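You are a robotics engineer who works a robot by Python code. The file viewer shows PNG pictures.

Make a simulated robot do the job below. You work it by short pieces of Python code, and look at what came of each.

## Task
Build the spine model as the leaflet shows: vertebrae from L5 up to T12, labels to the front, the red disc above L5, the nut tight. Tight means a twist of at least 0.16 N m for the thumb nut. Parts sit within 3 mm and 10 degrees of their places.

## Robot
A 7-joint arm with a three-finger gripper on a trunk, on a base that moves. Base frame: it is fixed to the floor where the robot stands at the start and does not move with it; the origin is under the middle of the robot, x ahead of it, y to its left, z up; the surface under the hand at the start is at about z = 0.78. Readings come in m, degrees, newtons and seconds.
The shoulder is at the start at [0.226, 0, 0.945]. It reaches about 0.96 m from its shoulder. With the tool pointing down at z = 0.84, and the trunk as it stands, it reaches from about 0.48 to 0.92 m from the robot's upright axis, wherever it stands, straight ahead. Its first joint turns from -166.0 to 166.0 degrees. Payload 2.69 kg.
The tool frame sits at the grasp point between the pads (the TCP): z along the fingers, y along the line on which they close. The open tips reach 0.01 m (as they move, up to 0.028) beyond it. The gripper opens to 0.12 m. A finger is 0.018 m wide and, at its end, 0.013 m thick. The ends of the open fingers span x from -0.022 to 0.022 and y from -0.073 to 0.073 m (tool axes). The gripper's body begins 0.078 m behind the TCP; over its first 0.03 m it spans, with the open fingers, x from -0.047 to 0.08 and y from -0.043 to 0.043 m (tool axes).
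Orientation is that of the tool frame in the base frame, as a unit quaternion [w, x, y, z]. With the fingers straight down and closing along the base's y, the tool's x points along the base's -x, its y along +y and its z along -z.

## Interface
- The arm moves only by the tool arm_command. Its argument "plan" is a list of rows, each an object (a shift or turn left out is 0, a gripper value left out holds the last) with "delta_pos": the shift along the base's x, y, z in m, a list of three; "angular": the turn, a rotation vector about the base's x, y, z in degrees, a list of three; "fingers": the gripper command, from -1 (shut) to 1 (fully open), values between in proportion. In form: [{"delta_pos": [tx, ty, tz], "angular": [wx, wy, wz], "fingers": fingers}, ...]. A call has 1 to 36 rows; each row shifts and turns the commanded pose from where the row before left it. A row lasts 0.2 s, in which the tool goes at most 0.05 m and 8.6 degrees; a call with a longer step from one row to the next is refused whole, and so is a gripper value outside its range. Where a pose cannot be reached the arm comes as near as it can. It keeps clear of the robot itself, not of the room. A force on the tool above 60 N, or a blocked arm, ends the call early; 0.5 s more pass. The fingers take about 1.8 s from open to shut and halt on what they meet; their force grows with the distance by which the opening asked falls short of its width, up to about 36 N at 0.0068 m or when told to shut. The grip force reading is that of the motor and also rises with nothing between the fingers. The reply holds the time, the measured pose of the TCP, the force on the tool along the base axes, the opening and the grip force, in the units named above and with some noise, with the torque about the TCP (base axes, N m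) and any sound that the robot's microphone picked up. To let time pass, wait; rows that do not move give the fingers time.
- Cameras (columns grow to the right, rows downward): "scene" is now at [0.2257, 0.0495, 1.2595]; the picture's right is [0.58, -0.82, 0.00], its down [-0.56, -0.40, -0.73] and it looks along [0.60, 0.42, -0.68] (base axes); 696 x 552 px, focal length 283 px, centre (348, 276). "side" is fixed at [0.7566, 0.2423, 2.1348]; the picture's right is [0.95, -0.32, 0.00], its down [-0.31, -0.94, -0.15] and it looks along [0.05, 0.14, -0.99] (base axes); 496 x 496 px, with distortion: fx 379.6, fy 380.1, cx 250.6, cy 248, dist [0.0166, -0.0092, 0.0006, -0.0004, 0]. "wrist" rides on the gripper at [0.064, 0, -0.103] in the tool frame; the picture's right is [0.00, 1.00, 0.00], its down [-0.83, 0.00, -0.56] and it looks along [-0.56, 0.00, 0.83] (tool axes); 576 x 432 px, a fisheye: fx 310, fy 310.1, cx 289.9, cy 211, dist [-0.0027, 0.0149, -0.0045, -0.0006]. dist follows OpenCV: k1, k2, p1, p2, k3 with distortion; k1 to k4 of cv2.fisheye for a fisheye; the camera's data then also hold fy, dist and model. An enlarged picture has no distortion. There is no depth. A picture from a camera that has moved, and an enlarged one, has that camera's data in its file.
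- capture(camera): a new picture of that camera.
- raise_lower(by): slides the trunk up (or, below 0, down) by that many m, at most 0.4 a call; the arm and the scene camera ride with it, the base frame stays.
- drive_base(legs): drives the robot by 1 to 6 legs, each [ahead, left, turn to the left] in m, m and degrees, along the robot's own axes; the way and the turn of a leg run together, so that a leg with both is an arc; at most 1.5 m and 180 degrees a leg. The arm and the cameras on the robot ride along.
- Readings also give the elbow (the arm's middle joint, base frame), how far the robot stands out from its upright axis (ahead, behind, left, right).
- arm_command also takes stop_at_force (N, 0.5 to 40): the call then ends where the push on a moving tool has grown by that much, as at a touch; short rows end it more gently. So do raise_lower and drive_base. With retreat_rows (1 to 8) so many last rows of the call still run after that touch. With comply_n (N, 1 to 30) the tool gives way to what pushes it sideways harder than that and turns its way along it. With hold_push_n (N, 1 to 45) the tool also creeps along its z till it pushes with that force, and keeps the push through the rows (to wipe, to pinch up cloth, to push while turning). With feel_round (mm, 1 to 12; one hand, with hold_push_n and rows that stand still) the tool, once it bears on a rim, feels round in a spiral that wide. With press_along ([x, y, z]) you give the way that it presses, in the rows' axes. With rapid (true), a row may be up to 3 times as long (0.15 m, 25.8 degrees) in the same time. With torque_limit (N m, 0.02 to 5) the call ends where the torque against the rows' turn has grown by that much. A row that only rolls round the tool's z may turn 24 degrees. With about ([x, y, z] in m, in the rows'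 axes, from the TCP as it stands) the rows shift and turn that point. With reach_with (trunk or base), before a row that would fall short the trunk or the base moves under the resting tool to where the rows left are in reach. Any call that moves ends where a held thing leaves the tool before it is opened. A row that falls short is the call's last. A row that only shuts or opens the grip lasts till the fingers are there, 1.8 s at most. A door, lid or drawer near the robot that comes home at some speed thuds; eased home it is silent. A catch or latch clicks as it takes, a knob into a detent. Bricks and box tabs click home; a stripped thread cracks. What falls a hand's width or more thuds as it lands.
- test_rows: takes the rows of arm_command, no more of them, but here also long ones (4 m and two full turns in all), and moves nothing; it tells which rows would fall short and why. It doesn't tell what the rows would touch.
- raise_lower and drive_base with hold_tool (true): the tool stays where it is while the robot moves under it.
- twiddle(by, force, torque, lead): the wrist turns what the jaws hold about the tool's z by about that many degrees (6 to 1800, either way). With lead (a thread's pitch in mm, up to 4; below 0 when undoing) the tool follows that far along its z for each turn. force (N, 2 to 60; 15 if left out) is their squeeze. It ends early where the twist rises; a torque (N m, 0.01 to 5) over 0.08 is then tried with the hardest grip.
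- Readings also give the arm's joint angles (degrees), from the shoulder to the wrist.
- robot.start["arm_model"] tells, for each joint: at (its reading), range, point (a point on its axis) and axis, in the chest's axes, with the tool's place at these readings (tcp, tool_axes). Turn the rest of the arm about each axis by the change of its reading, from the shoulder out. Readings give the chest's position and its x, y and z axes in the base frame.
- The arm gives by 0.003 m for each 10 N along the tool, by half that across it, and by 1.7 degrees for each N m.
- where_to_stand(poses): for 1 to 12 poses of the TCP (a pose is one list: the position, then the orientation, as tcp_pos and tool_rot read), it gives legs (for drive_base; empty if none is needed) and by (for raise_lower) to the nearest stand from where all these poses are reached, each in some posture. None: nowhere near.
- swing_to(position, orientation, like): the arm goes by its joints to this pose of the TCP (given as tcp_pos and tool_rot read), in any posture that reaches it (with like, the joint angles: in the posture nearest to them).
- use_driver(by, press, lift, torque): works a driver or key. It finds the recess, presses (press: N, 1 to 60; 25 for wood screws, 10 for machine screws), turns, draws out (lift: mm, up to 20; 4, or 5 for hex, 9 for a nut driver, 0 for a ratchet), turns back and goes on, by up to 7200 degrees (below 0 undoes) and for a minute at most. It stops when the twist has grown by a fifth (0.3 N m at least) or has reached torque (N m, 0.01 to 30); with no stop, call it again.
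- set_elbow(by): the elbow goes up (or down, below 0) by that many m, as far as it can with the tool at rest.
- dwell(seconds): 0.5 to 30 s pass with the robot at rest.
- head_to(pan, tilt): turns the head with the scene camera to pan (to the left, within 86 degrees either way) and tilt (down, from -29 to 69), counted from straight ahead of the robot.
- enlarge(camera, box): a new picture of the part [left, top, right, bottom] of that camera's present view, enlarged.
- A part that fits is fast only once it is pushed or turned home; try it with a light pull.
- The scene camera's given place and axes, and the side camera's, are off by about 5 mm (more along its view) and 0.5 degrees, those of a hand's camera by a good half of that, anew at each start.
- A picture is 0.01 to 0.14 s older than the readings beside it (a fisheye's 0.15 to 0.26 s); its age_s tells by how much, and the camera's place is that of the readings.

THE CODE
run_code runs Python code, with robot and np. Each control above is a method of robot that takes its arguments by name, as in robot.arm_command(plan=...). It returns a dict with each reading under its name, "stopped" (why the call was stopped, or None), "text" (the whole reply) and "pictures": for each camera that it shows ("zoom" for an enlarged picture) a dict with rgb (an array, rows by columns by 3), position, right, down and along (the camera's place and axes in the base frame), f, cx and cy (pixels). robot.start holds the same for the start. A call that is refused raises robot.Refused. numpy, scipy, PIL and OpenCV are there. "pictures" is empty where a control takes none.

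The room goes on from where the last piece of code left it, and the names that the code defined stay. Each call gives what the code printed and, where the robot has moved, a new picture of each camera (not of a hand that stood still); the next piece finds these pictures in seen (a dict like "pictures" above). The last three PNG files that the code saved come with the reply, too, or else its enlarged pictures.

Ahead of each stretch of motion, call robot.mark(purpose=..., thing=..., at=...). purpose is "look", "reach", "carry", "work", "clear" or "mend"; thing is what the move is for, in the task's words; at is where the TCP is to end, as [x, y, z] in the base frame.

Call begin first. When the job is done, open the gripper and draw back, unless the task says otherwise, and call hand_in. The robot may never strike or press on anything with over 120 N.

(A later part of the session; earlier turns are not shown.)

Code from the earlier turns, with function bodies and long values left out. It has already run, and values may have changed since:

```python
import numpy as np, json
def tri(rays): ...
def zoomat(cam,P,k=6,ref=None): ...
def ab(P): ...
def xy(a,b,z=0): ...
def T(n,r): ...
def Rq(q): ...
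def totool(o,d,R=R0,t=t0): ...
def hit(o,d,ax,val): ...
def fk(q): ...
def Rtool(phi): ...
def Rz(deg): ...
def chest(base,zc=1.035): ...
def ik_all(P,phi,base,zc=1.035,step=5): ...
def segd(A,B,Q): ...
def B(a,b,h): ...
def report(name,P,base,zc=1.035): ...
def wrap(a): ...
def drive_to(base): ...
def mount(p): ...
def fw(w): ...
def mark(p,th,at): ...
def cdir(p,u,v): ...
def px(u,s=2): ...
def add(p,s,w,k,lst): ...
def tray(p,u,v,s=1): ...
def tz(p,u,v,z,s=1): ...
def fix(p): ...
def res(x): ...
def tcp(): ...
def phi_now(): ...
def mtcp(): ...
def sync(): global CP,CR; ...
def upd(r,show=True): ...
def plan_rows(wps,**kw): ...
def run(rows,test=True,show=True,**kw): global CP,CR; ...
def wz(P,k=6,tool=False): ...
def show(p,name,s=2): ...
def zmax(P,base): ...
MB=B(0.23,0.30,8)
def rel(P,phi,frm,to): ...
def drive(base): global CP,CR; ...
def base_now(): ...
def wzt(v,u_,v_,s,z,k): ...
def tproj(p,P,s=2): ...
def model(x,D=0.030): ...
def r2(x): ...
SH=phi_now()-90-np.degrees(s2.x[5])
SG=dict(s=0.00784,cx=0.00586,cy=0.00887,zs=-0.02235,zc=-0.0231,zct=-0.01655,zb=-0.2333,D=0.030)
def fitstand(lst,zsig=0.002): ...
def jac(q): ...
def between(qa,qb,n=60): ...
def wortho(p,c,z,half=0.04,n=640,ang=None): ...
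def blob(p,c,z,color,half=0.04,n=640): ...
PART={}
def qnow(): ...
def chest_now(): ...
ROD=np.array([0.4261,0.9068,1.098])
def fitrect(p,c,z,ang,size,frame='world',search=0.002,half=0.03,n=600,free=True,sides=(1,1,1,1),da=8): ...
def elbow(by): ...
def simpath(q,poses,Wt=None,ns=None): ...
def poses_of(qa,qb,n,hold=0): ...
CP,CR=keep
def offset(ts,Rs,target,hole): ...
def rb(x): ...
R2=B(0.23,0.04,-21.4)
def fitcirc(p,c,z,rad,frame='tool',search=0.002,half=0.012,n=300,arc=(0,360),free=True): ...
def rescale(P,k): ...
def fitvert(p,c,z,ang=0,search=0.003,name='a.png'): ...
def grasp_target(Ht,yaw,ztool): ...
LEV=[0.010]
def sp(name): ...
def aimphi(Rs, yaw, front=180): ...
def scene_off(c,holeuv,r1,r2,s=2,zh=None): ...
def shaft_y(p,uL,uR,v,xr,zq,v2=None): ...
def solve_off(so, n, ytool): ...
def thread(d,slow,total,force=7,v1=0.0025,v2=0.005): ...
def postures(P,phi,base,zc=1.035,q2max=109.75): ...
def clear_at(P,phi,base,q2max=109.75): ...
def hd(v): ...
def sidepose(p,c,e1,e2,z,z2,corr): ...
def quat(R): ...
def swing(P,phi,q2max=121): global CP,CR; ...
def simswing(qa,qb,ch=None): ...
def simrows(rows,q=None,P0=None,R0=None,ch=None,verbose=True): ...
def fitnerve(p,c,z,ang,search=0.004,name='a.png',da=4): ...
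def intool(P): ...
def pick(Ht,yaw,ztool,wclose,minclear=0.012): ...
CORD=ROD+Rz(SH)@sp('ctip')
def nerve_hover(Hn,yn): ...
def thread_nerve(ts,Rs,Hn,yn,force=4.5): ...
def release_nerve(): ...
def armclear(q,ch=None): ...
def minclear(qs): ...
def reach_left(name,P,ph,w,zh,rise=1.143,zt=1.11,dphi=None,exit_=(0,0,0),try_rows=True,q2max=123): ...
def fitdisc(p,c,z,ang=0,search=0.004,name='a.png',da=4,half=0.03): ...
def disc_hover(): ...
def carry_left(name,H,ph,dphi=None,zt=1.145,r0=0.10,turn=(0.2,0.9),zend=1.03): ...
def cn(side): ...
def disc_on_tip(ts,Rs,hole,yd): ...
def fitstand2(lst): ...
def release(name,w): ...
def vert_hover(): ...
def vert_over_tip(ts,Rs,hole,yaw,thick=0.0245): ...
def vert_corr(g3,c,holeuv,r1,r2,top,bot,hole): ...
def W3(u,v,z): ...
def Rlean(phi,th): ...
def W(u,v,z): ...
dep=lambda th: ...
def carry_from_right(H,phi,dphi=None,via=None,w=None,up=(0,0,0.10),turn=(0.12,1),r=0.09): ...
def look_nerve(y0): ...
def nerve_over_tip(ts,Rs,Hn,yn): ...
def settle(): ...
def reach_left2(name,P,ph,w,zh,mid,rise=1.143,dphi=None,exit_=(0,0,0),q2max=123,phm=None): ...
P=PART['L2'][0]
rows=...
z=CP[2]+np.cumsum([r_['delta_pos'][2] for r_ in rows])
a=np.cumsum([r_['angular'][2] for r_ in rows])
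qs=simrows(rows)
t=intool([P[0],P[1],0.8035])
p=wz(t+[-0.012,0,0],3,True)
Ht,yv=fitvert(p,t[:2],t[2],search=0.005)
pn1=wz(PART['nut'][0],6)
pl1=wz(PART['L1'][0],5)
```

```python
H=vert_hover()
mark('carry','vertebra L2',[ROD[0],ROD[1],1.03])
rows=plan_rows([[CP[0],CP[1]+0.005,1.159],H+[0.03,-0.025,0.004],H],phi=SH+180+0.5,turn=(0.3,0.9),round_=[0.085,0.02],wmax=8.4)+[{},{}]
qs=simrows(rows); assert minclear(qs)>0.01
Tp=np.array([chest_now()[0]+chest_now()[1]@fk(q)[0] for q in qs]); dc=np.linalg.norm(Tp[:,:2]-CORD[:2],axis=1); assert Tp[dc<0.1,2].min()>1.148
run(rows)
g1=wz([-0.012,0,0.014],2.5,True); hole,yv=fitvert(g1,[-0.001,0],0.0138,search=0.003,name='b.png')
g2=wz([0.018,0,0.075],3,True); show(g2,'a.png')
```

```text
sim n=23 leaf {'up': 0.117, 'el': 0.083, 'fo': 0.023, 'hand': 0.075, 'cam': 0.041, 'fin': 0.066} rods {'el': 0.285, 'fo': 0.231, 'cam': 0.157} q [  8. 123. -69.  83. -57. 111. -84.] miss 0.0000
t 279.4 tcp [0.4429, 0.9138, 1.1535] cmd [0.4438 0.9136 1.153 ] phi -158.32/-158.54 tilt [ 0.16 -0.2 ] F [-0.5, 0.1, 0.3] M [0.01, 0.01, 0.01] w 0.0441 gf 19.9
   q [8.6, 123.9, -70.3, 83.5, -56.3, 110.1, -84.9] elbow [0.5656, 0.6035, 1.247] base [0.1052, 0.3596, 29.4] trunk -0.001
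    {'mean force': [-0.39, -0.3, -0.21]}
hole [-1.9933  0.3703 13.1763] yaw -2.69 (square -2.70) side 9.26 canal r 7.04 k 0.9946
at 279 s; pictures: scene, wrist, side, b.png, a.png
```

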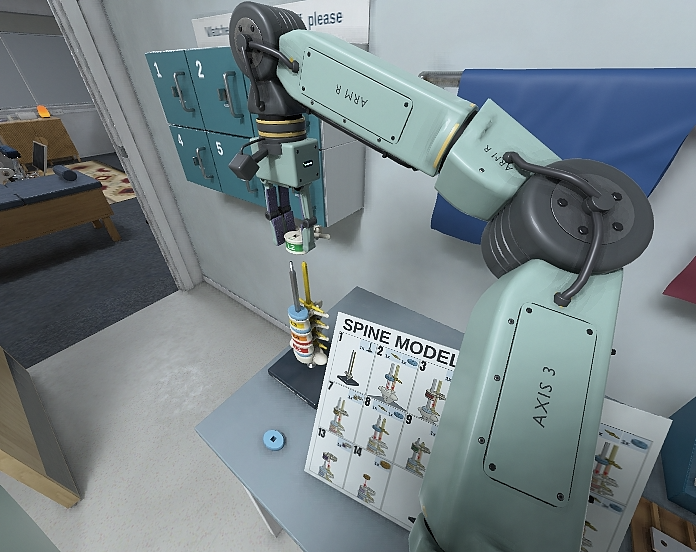

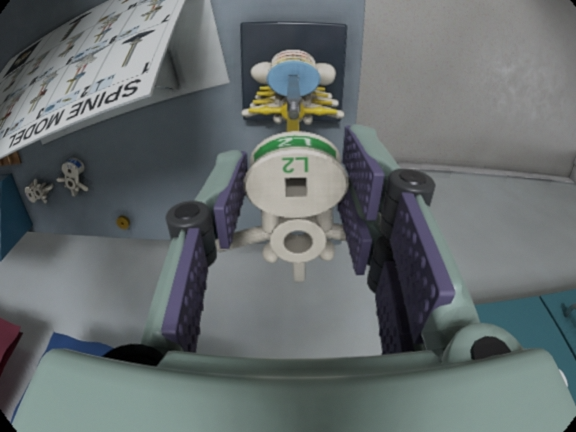

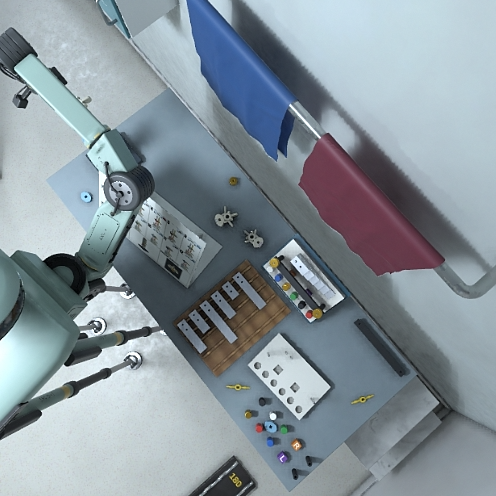

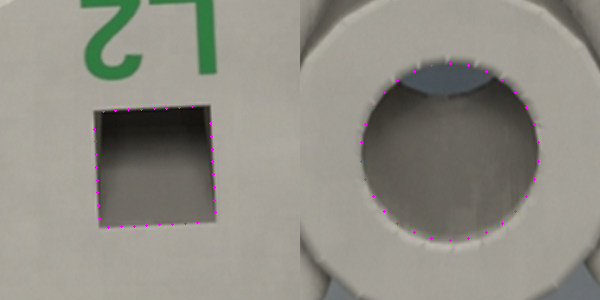

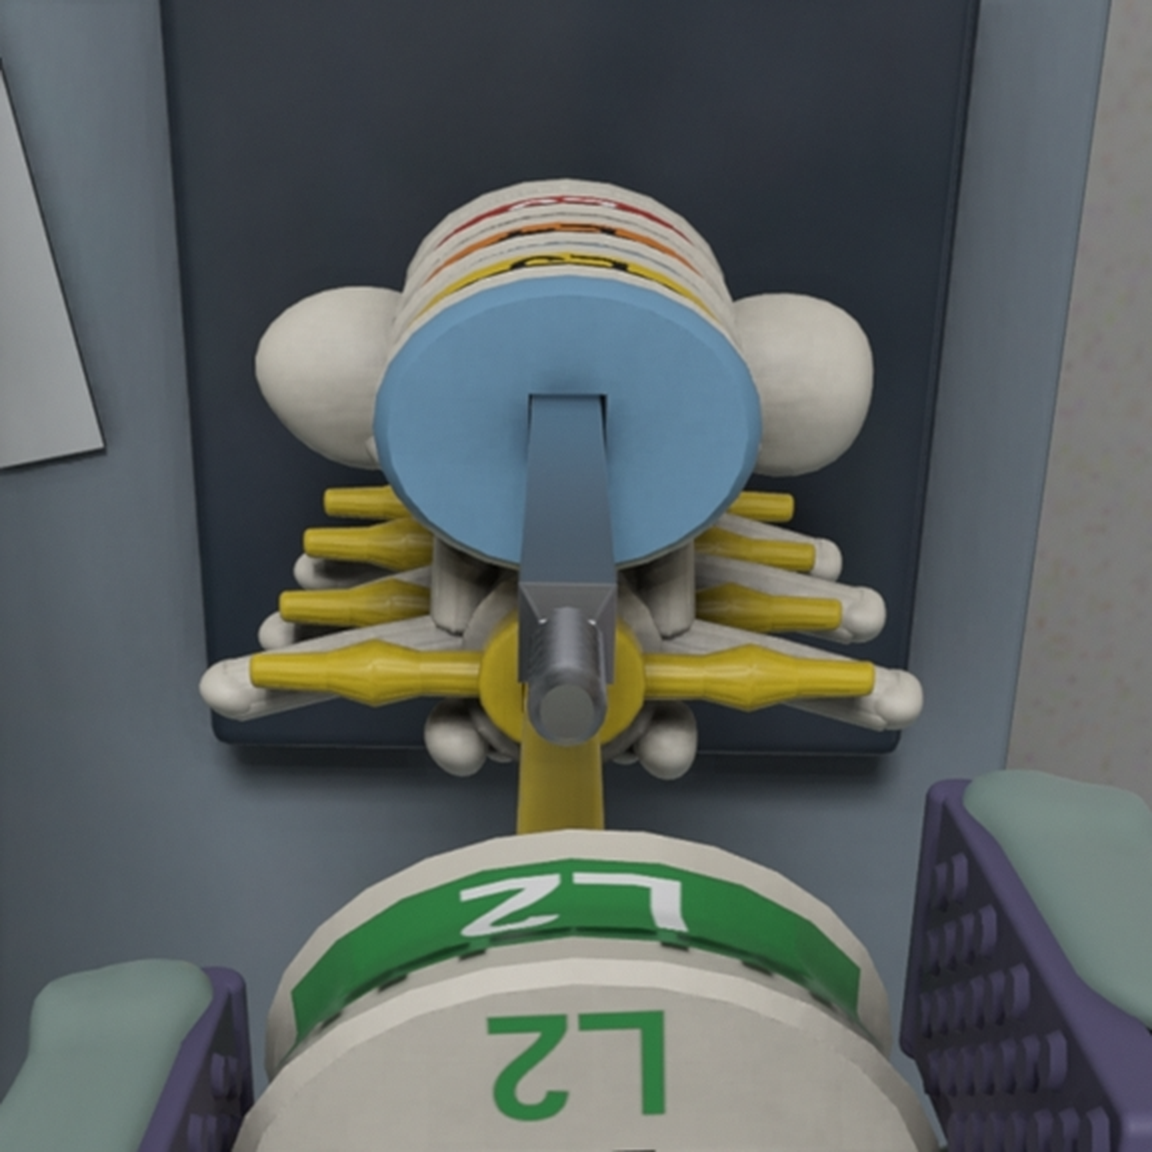

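```python
ts,Rs=fitstand([(g2,'rsFR',520,583),(g2,'rsFL',616,584),(g2,'rsBR',519,682),(g2,'rsBL',613,683),(g2,'tip',566,710),(g2,'rtFR',532,396),(g2,'rtFL',600,397)],zsig=0.001)
dW=offset(ts,Rs,'tip',hole+[0,0,0.0245]); print(dW*1000,(ROD-CP-CR@(hole+[0,0,0.0245]))*1000,aimphi(Rs,yv))
assert np.linalg.norm(dW[:2]-(ROD-CP-CR@hole)[:2])<0.004
g3,c=vert_over_tip(ts,Rs,hole,yv)
g1=wz([-0.012,0,0.014],2.5,True); hole,yv=fitvert(g1,hole[:2],hole[2],ang=yv,search=0.002,name='c.png')
```

```text
stand in tool [18.0213 -0.4772 55.013 ] expected [18.9993  0.1658 55.    ] rot deg [-0.3556 -0.595  -0.0519] res 0.63 sd [0.2497 0.0664 0.8737]
[-18.452   -8.2592 -17.1224] [-19.4626  -7.8702 -17.3237] -161.67997978355342
[-18.452   -8.2592 -17.1224] -161.67997978355342
t 280.7 tcp [0.4254, 0.906, 1.1396] cmd [0.4254 0.9053 1.1389] phi -161.47/-161.68 tilt [0.11 0.02] F [0.5, 0.5, -1.1] M [-0.03, 0.03, -0.03] w 0.0441 gf 19.9
   q [8.3, 120.7, -67.3, 88.4, -57.9, 110.4, -76.8] elbow [0.5745, 0.6078, 1.2316] base [0.1052, 0.3596, 29.4] trunk -0.001
hole [-1.964   0.3778 13.1374] yaw -2.69 (square -2.73) side 9.26 canal r 7.06 k 0.9997
at 281 s; pictures: scene, wrist, side, a.png, b.png, c.png
```

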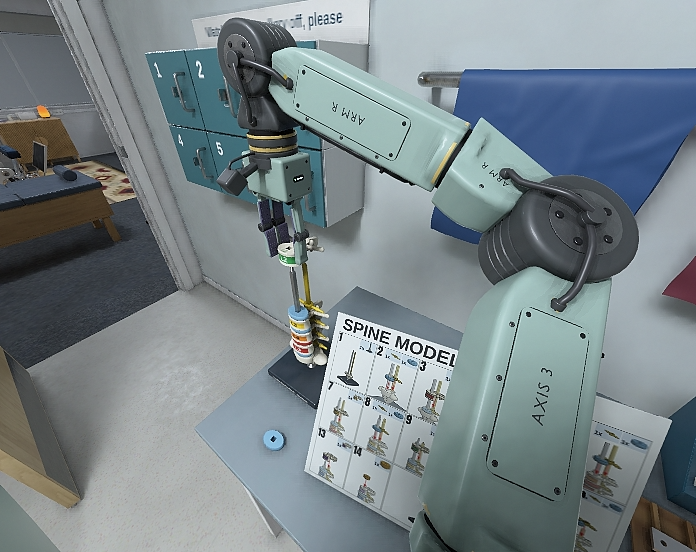

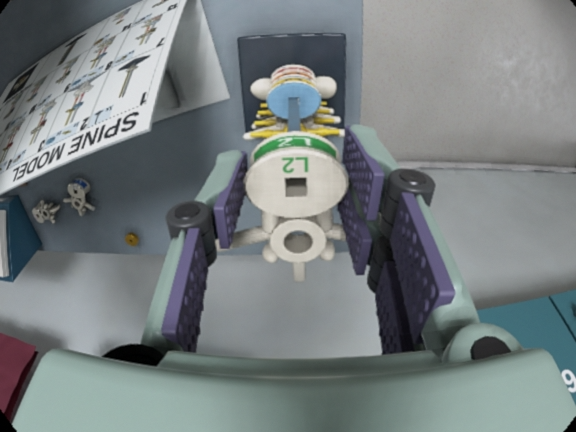

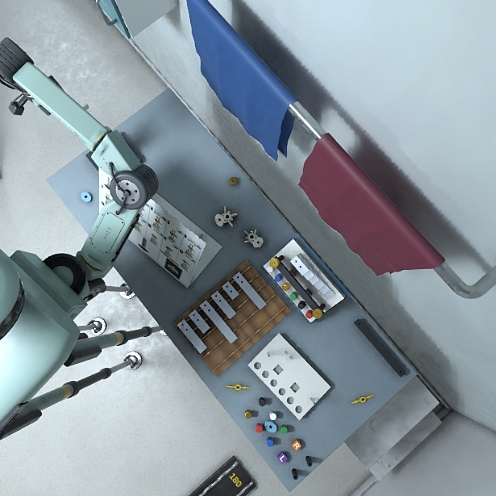

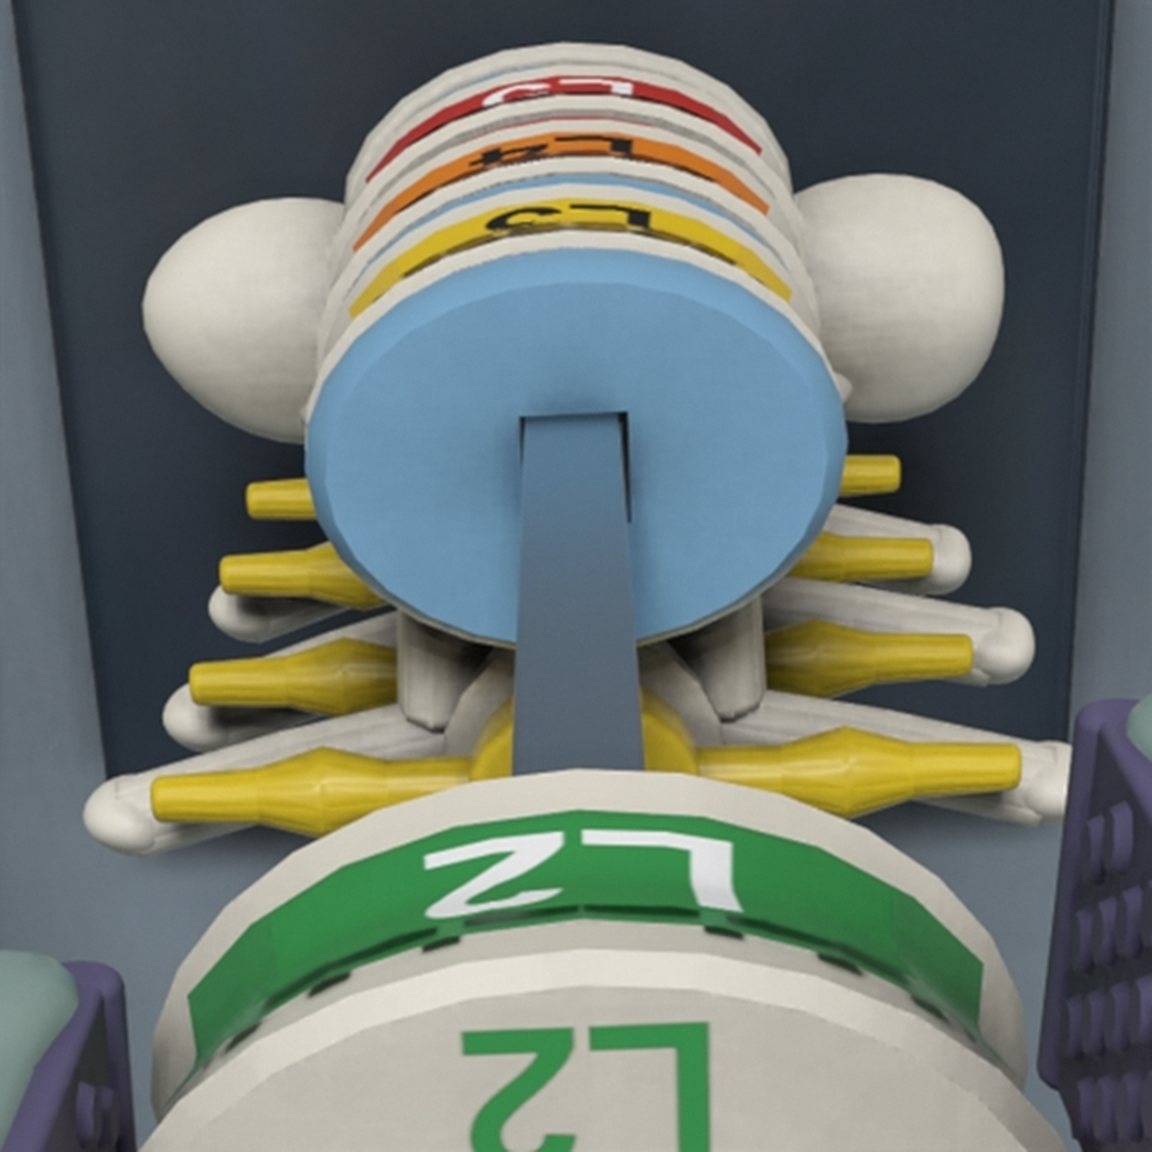

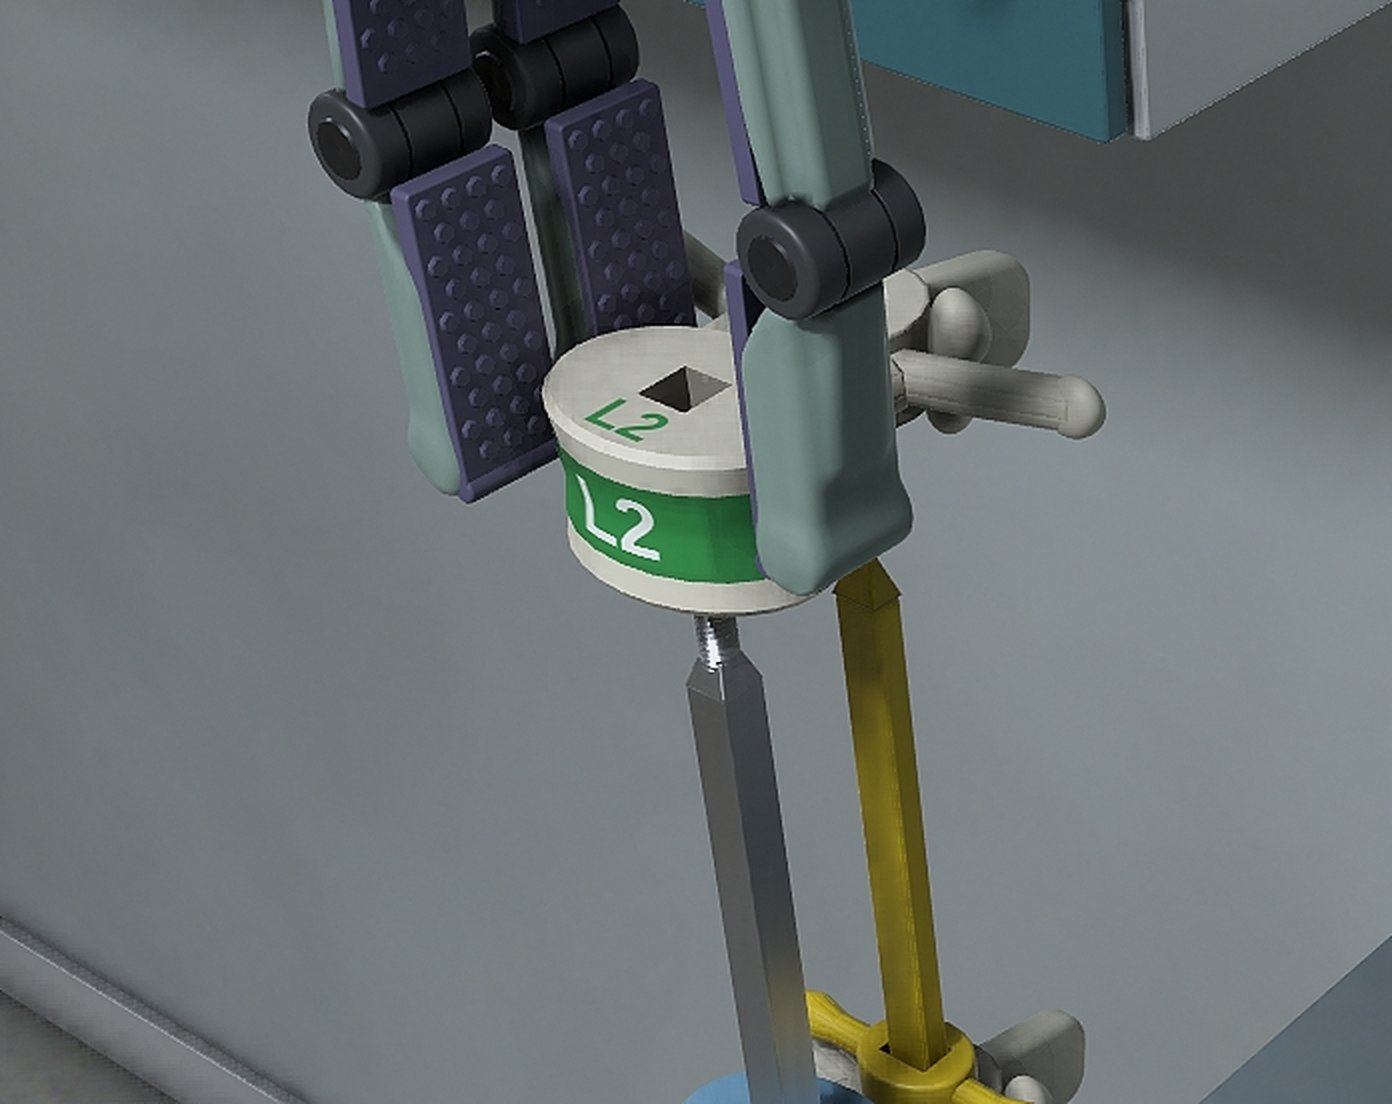

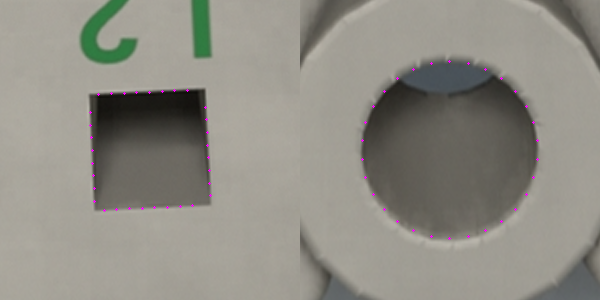

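```python
d=vert_corr(g3,c,(685.3,389.3),(724,681),(784,1100),(513,644,765),(525,618,418),hole)
print(d*1000)
assert np.linalg.norm(d)<0.002
r=thread(d[:2],0.03,CP[2]-1.029,force=8)
if not r['stopped'] and np.linalg.norm(r['wrist_force'])<6:
    r=release('vertebra L2',0.053)
c=zoomat('scene',[ROD[0]+0.01,ROD[1],0.98],6); show(c,'a.png',1.5)
```

```text
width 7.962251285565832 8.006611464744124 shift in tool [ 0.755  -0.3138  0.    ]
[-0.6182 -0.5352  0.    ]
 sim n=29 leaf {'up': 0.064, 'el': 0.067, 'fo': 0.119, 'hand': 0.072, 'cam': 0.141, 'fin': 0.057} rods {'el': 0.282, 'fo': 0.124, 'cam': 0.062} q [ 11. 112. -73. 102. -65. 101. -72.] miss 0.0000
t 287.0 tcp [0.4246, 0.9054, 1.0305] cmd [0.4248 0.9048 1.029 ] phi -161.83/-161.68 tilt [ 0.13 -0.1 ] F [-0.4, -0.4, -0.4] M [0.0, 0.0, -0.03] w 0.0441 gf 19.5
   q [11.4, 112.6, -73.0, 102.2, -63.9, 100.6, -72.0] elbow [0.6085, 0.603, 1.1829] base [0.1052, 0.3596, 29.4] trunk -0.001
t 288.2 tcp [0.4246, 0.9054, 1.0303] cmd [0.4248 0.9048 1.029 ] phi -161.83/-161.68 tilt [ 0.13 -0.1 ] F [0.2, -0.4, 1.0] M [0.0, -0.01, -0.01] w 0.053 gf 0.1
   q [11.4, 112.6, -73.0, 102.2, -64.0, 100.6, -72.0] elbow [0.6085, 0.603, 1.1829] base [0.1052, 0.3596, 29.4] trunk -0.001
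    {'mean force': [-0.01, -0.03, -0.12]}
at 288 s; pictures: scene, wrist, side, a.png
```

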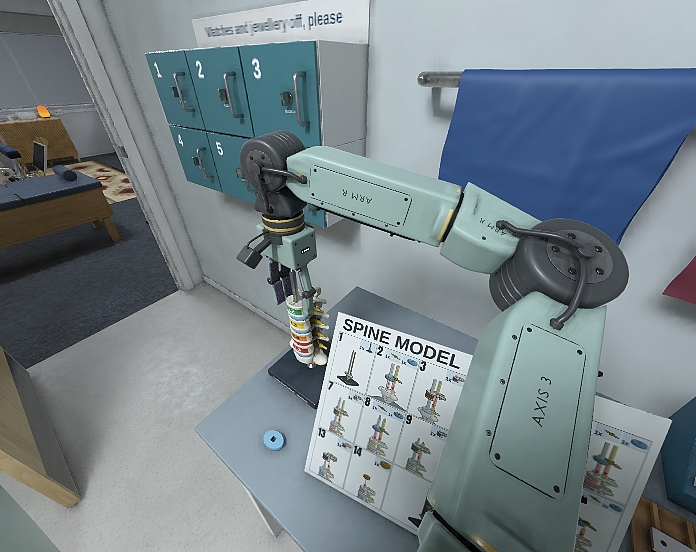

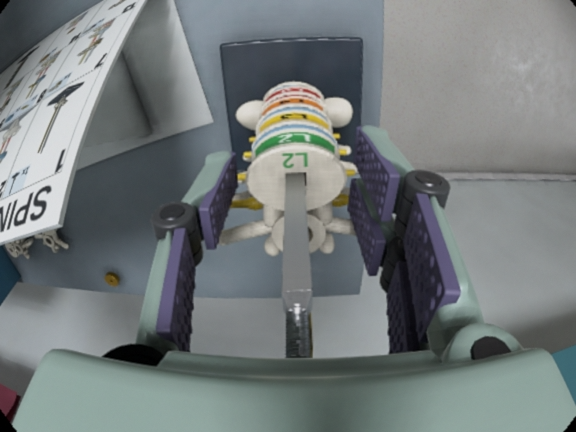

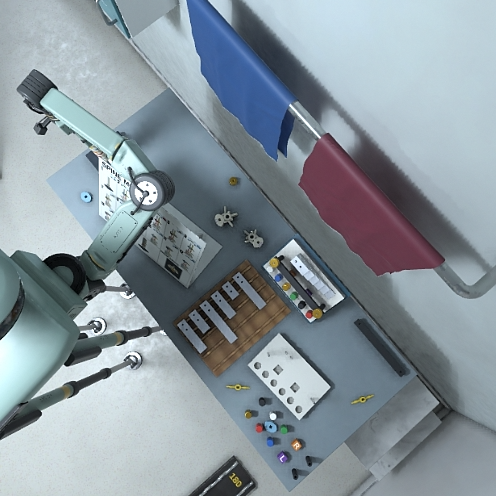

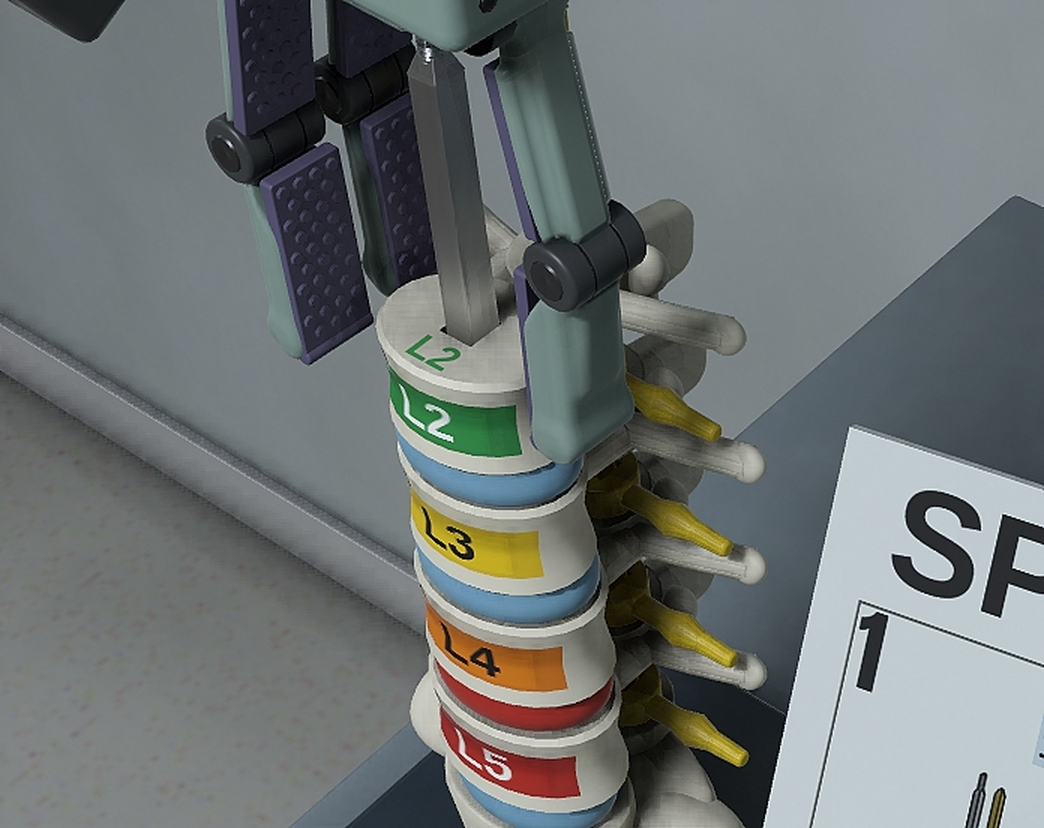

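```python
g=wz([-0.012,0,0.03],2.5,True); h_,y_=fitvert(g,[-0.002,0],0.030,ang=-2.7,search=0.002,name='c.png'); print('top z',CP[2]-h_[2])
LEV[0]=0.138
P=PART['n6'][0]
def toworld(qs): c_,Rc_=chest_now(); return np.array([c_+Rc_@fk(q)[0] for q in qs])
for ph in (158.6,-21.4):
    rows=plan_rows([[CP[0],CP[1],1.145],[0.70,0.72,1.145],[0.78,0.32,1.13],[0.65,0.04,1.0],[P[0],P[1],0.90],[P[0],P[1],0.858]],dphi=ph-198.3,turn=(0.2,0.9),w=0.036,wwin=(0.5,1),round_=[0.012,0.2,0.2,0.1,0.03],wmax=8.4,vmax=0.046)
    qs=simrows(rows); Q=np.degrees(np.array(qs)); print(len(rows),Q.min(0).round(0),Q.max(0).round(0))
    print(robot.test_rows(plan=rows[:36])['text'][:300] if len(rows)<=36 else 'long')
```

```text
hole [ 1.4136 -0.2438 26.1923] yaw -3.58 (square -2.73) side 9.02 canal r 7.00 k 0.9713
top z 1.002807663119451
 sim n=37 leaf {'up': 0.068, 'el': 0.072, 'fo': 0.124, 'hand': 0.073, 'cam': 0.143, 'fin': 0.04} rods {'el': 0.281, 'fo': 0.126, 'cam': 0.064} q [ 129.   95.  -86.   88.  -85.   94. -170.] miss 0.0000
37 [   8.   94.  -86.   85.  -86.   94. -170.] [129. 120. -61. 102. -58. 115. -72.]
long
 sim n=44 leaf {'up': 0.068, 'el': 0.071, 'fo': 0.123, 'hand': 0.073, 'cam': 0.143, 'fin': 0.04} rods {'el': 0.282, 'fo': 0.126, 'cam': 0.064} q [129. 101. -93.  88. -79.  88.   9.] miss 0.0000
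44 [  9. 101. -93.  85. -79.  88. -83.] [129. 120. -61. 102. -58. 115.   9.]
long
at 288 s; pictures: c.png
```

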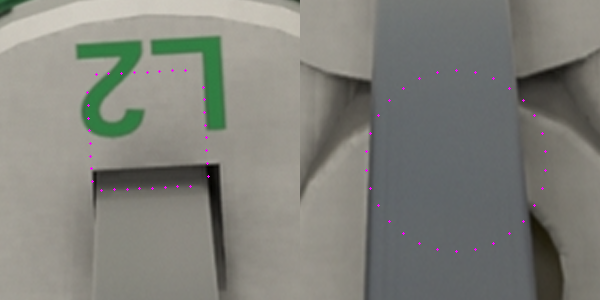

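```python
LEV[0]=1.0115-(ROD[2]+SG['zb'])
rows0=plan_rows([[CP[0],CP[1],1.135]],vmax=0.035)
mark('clear','vertebra L2',[CP[0],CP[1],1.135]); run(rows0)
mark('reach','nerve',[P[0],P[1],0.81])
rows=plan_rows([[CP[0]+0.03,CP[1]-0.015,1.145],[0.69,0.72,1.145],[0.76,0.33,1.12],[0.64,0.03,0.97],[P[0],P[1],0.858]],dphi=-21.4-198.3,turn=(0.03,0.97),w=0.036,wwin=(0.5,1),round_=[0.02,0.2,0.2,0.08],wmax=8.55,vmax=0.049)
qs=simrows(rows); print(len(rows),minclear(qs)); assert minclear(qs)>0.03
if len(rows)<=34: rows+=[{},{}]
run(rows)
if len(rows)>34 and rows[-1]: settle()
t=intool([P[0],P[1],0.789]); print(t)
p=wz(t,2.5,True); show(p,'b.png')
Ht,yn,sc=fitnerve(p,t[:2],t[2],0,search=0.007)
```

```text
t 289.8 tcp [0.4221, 0.9048, 1.1376] cmd [0.4248 0.9048 1.135 ] phi -161.83/-161.68 tilt [ 0.13 -0.1 ] F [-0.3, -0.9, 0.9] M [0.03, 0.04, -0.02] w 0.053 gf 0.1
   q [8.2, 120.2, -66.9, 89.0, -58.0, 110.4, -75.6] elbow [0.5759, 0.6073, 1.2299] base [0.1052, 0.3596, 29.4] trunk -0.001
 sim n=33 leaf {'up': 0.104, 'el': 0.115, 'fo': 0.166, 'hand': 0.117, 'cam': 0.176, 'fin': 0.024} rods {'el': 0.282, 'fo': 0.218, 'cam': 0.149} q [130. 100. -92.  88. -80.  89.   9.] miss 0.0000
33 0.023903645008587937
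Traceback (most recent call last):
  File "code127", line 7, in <module>
    qs=simrows(rows); print(len(rows),minclear(qs)); assert minclear(qs)>0.03
                                                            ^^^^^^^^^^^^^^^^^
AssertionError
at 290 s; pictures: scene, wrist, side
```

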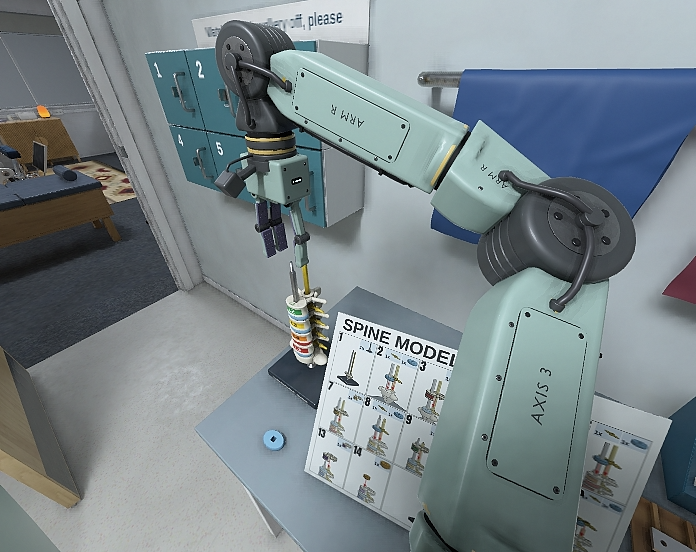

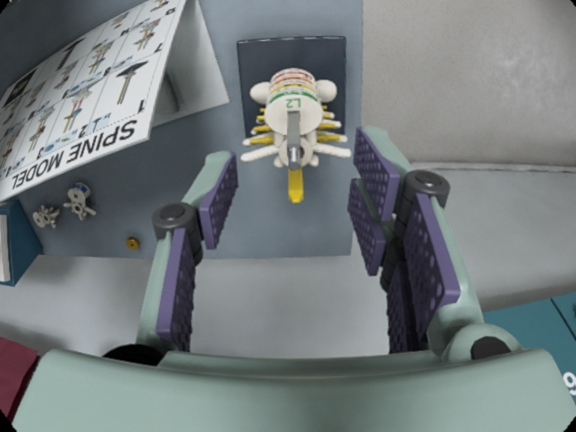

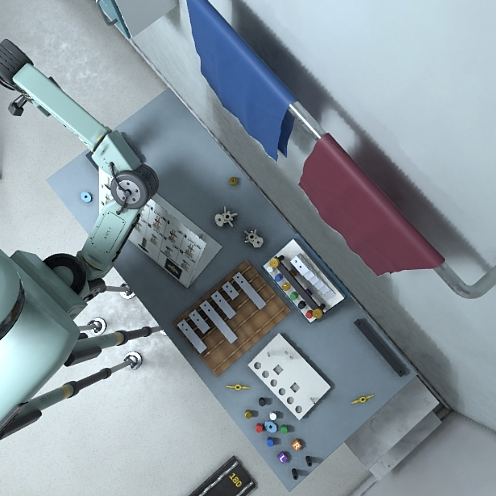

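```python
rows=plan_rows([[CP[0]+0.03,CP[1]-0.015,1.145],[0.69,0.72,1.147],[0.76,0.33,1.14],[0.64,0.03,0.97],[P[0],P[1],0.858]],dphi=-21.4-198.3,turn=(0.03,0.97),w=0.036,wwin=(0.5,1),round_=[0.02,0.2,0.2,0.08],wmax=8.55,vmax=0.049)
qs=simrows(rows); print(len(rows),minclear(qs)); assert minclear(qs)>0.03
rows+=[{},{}]
run(rows)
t=intool([P[0],P[1],0.789]); print(t)
p=wz(t,2.5,True); show(p,'b.png')
Ht,yn,sc=fitnerve(p,t[:2],t[2],0,search=0.007)
```

```text
sim n=33 leaf {'up': 0.104, 'el': 0.115, 'fo': 0.166, 'hand': 0.131, 'cam': 0.19, 'fin': 0.035} rods {'el': 0.282, 'fo': 0.218, 'cam': 0.149} q [130. 100. -92.  88. -80.  89.   9.] miss 0.0000
33 0.0354348969859941
Traceback (most recent call last):
  File "code128", line 5, in <module>
    run(rows)
    ~~~^^^^^^
  File "code25", line 35, in run
    if 'every row is in reach' not in t: raise RuntimeError('NOT RUN: '+t['text'])
                                         ^^^^^^^^^^^^^^^^^^^^^^^^^^^^^^^^^^^^^^^^^
RuntimeError: NOT RUN: would fall short: row 16, 17, 18, 19, 20, 21, 22 (row 16: the arm would meet the robot's body; short by 0.043 m and 8.0 degrees; another posture of the arm reaches the last pose; with reach_with the robot looks for a place from which the rows are in reach)
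at 290 s; pictures: scene, wrist, side
```

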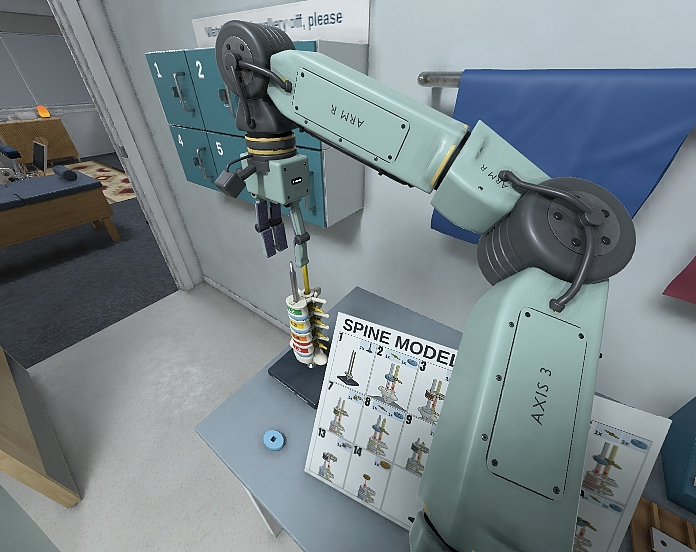

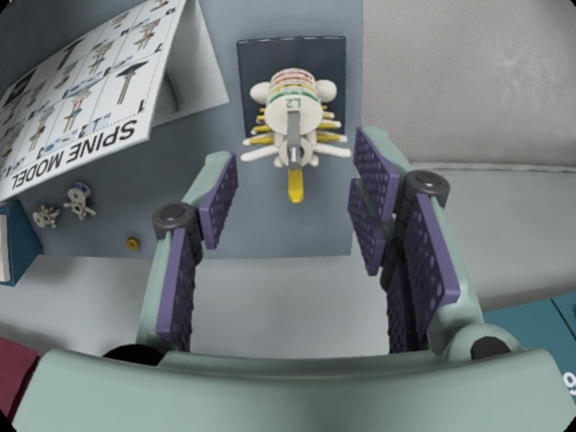

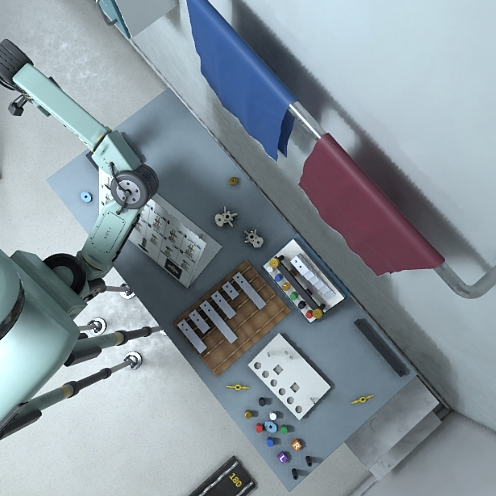

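```python
def tr(wps,rd,**kw):
    rows=plan_rows(wps,dphi=-21.4-198.3,turn=(0.03,0.97),w=0.036,wwin=(0.5,1),round_=rd,wmax=8.55,vmax=0.049)
    qs=simrows(rows); t=robot.test_rows(plan=rows[:36])
    print(len(rows),round(minclear(qs),3),'every row is in reach' in t,t['text'][:160]); 
    return rows,qs
s0=[CP[0]+0.03,CP[1]-0.015,1.145]
rowsA,qs=tr([s0,[0.74,0.76,1.14],[0.88,0.40,1.06],[0.72,0.06,0.95],[P[0],P[1],0.858]],[0.02,0.2,0.2,0.08])
print(np.degrees(np.array(qs))[::6].round(0))
rowsB,qs=tr([s0,[0.76,0.78,1.12],[0.87,0.42,0.98],[0.70,0.06,0.93],[P[0],P[1],0.858]],[0.02,0.2,0.2,0.06])
print(np.degrees(np.array(qs))[::6].round(0))
print(np.degrees(np.array(simrows(rows)))[26:48:2].round(0))
```

```text
sim n=33 leaf {'up': 0.104, 'el': 0.115, 'fo': 0.159, 'hand': 0.13, 'cam': 0.193, 'fin': 0.059} rods {'el': 0.282, 'fo': 0.218, 'cam': 0.146} q [130. 101. -93.  88. -79.  88.   9.] miss 0.0000
33 0.059 False would fall short: row 28, 30, 31, 32 (row 28: the arm would meet the robot's body; short by 0.018 m and 4.0 degrees; another posture of the arm reaches the last
[[  8. 120. -67.  89. -58. 111. -76.]
 [ 13. 120. -65.  89. -58. 112. -74.]
 [ 25. 120. -65.  88. -59. 112. -66.]
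 [ 38. 119. -68.  83. -62. 113. -61.]
 [ 52. 117. -71.  81. -65. 111. -54.]
 [ 66. 115. -74.  80. -67. 109. -46.]
 [ 80. 113. -77.  80. -69. 106. -37.]
 [ 95. 110. -80.  82. -71. 102. -26.]
 [109. 108. -83.  83. -73.  98. -16.]
 [120. 105. -88.  83. -76.  93.  -4.]
 [128. 102. -92.  87. -78.  89.   8.]
 [130. 101. -93.  88. -79.  88.   9.]]
 sim n=33 leaf {'up': 0.104, 'el': 0.115, 'fo': 0.146, 'hand': 0.094, 'cam': 0.156, 'fin': 0.06} rods {'el': 0.282, 'fo': 0.218, 'cam': 0.143} q [130. 101. -93.  88. -79.  87.   9.] miss 0.0000
33 0.06 False would fall short: row 28, 30, 31, 32 (row 28: the arm would meet the robot's body; short by 0.009 m and 2.0 degrees; another posture of the arm reaches the last
[[  8. 120. -67.  89. -58. 111. -76.]
 [ 13. 120. -65.  89. -58. 112. -74.]
 [ 24. 119. -67.  87. -59. 112. -67.]
 [ 35. 118. -71.  81. -64. 111. -62.]
 [ 49. 115. -74.  81. -66. 108. -53.]
 [ 65. 112. -77.  85. -69. 104. -42.]
 [ 81. 109. -80.  88. -71. 100. -31.]
 [ 96. 107. -83.  91. -72.  97. -20.]
 [111. 106. -85.  90. -73.  95. -11.]
 [121. 105. -89.  86. -75.  92.  -2.]
 [128. 102. -92.  88. -78.  88.   8.]
 [130. 101. -93.  88. -79.  87.   9.]]
 sim n=35 leaf {'up': 0.104, 'el': 0.115, 'fo': 0.166, 'hand': 0.131, 'cam': 0.19, 'fin': 0.035} rods {'el': 0.282, 'fo': 0.218, 'cam': 0.149} q [130. 100. -92.  88. -80.  88.   9.] miss 0.0000
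[[ 69. 117. -60.  93. -58. 114. -45.]
 [ 75. 117. -60.  93. -58. 114. -42.]
 [ 80. 117. -60.  93. -59. 115. -40.]
 [ 86. 116. -61.  93. -59. 114. -38.]
 [ 91. 116. -62.  92. -60. 114. -36.]
 [ 96. 115. -63.  92. -61. 113. -34.]
 [101. 114. -64.  92. -63. 112. -32.]
 [105. 113. -66.  92. -64. 111. -29.]
 [110. 112. -68.  92. -65. 110. -27.]
 [114. 111. -70.  92. -67. 108. -24.]
 [118. 110. -72.  92. -69. 106. -21.]]
at 290 s; pictures: scene, wrist, side
```

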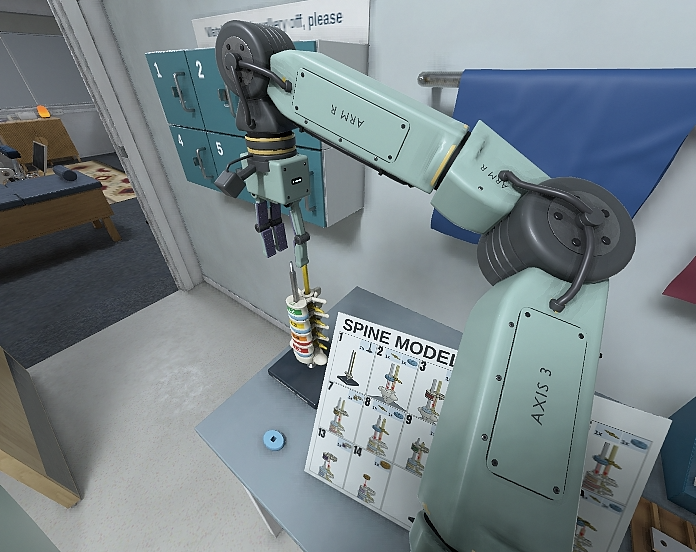

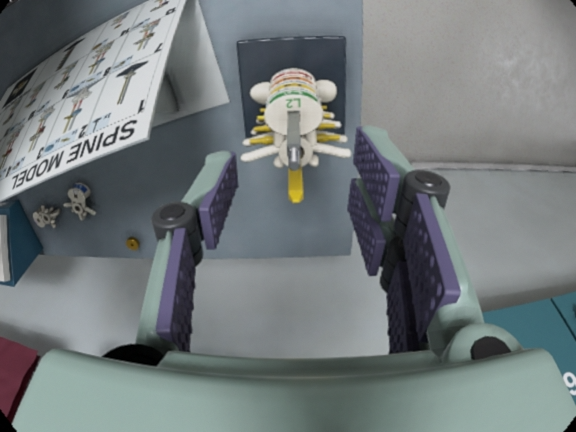

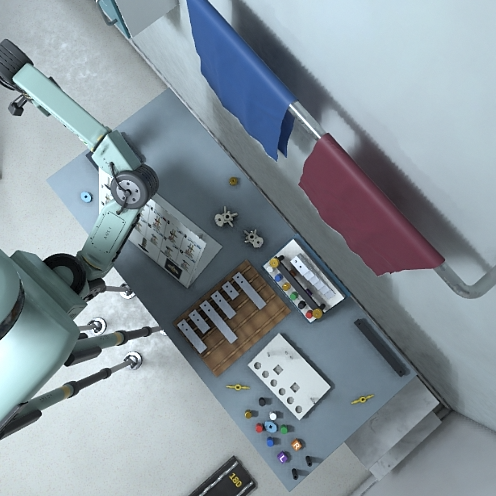

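```python
N6=B(0.09,0.06,-21.4); print(N6,R2,MB,base_now())
Pc,phc=rel(CP,phi_now(),N6,base_now()); print(Pc,phc)
print(clear_at([P[0],P[1],0.81],-21.4,N6,104)[:2], np.degrees(clear_at([P[0],P[1],0.81],-21.4,N6,104)[2]).round(0))
```

```text
(np.float64(0.061902416367370365), np.float64(0.08870225954213745), 0.0) (np.float64(0.19954776627487675), np.float64(0.12116389303215365), 0.0) (np.float64(0.10467980234709563), np.float64(0.363238405156411), 29.4) (np.float64(0.10463112000000001), np.float64(0.35662735999999995), np.float64(29.52598731124174))
[0.6106 0.4079 1.135 ] -191.20596709479517
(np.float64(0.3950340667413722), np.float64(0.774602841572694)) [ 82. 103. -93. 135. -83.  79.  73.]
at 290 s; pictures: none, as the robot has not moved
```

```python
mark('reach','nerve',[P[0],P[1],0.81])
drive(N6)
rows=plan_rows([[0.64,0.20,1.125],[P[0],P[1],0.95],[P[0],P[1],0.858]],phi=158.6,turn=(0.1,0.8),w=0.036,wwin=(0.1,1),round_=[0.15,0.07],wmax=8.4,vmax=0.045)+[{},{}]
qs=simrows(rows); print(len(rows),minclear(qs)); assert minclear(qs)>0.02
run(rows)
t=intool([P[0],P[1],0.789]); print(t)
p=wz(t,2.5,True); show(p,'b.png')
Ht,yn,sc=fitnerve(p,t[:2],t[2],0,search=0.007)
```

```text
t 292.5 tcp [0.6099, 0.4027, 1.1375] cmd [0.6099 0.4027 1.1375] phi 168.18/168.18 tilt [ 0.22 -0.14] F [0.3, 1.1, 0.2] M [-0.04, 0.0, 0.01] w 0.053 gf 0.0
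   q [8.2, 120.2, -66.9, 89.1, -58.0, 110.3, -75.6] elbow [0.5939, 0.0706, 1.2303] base [0.0674, 0.0831, -0.4] trunk -0.001
 sim n=18 leaf {'up': 0.402, 'el': 0.368, 'fo': 0.299, 'hand': 0.148, 'cam': 0.235, 'fin': 0.071} rods {'el': 0.801, 'fo': 0.564, 'cam': 0.505} q [  81.   93.  -81.  134.  -82.   94. -105.] miss 0.0000
18 0.07132331606074338
t 296.2 tcp [0.6204, 0.0011, 0.859] cmd [0.6218 0.0012 0.858 ] phi 158.80/158.60 tilt [0.25 0.07] F [-0.5, 0.3, 0.3] M [-0.02, 0.05, -0.03] w 0.0365 gf 0.1
   q [81.2, 95.8, -81.9, 134.3, -80.4, 91.5, -105.6] elbow [0.3781, -0.2686, 1.0749] base [0.0673, 0.0827, -0.4] trunk -0.001
    {'mean force': [0.01, 0.07, 0.1]}
[0.    0.    0.069]
nerve hole [-2.1    -0.3558 69.    ] yaw 0.00 scale 0.9706
at 296 s; pictures: scene, wrist, side, b.png, a.png
```

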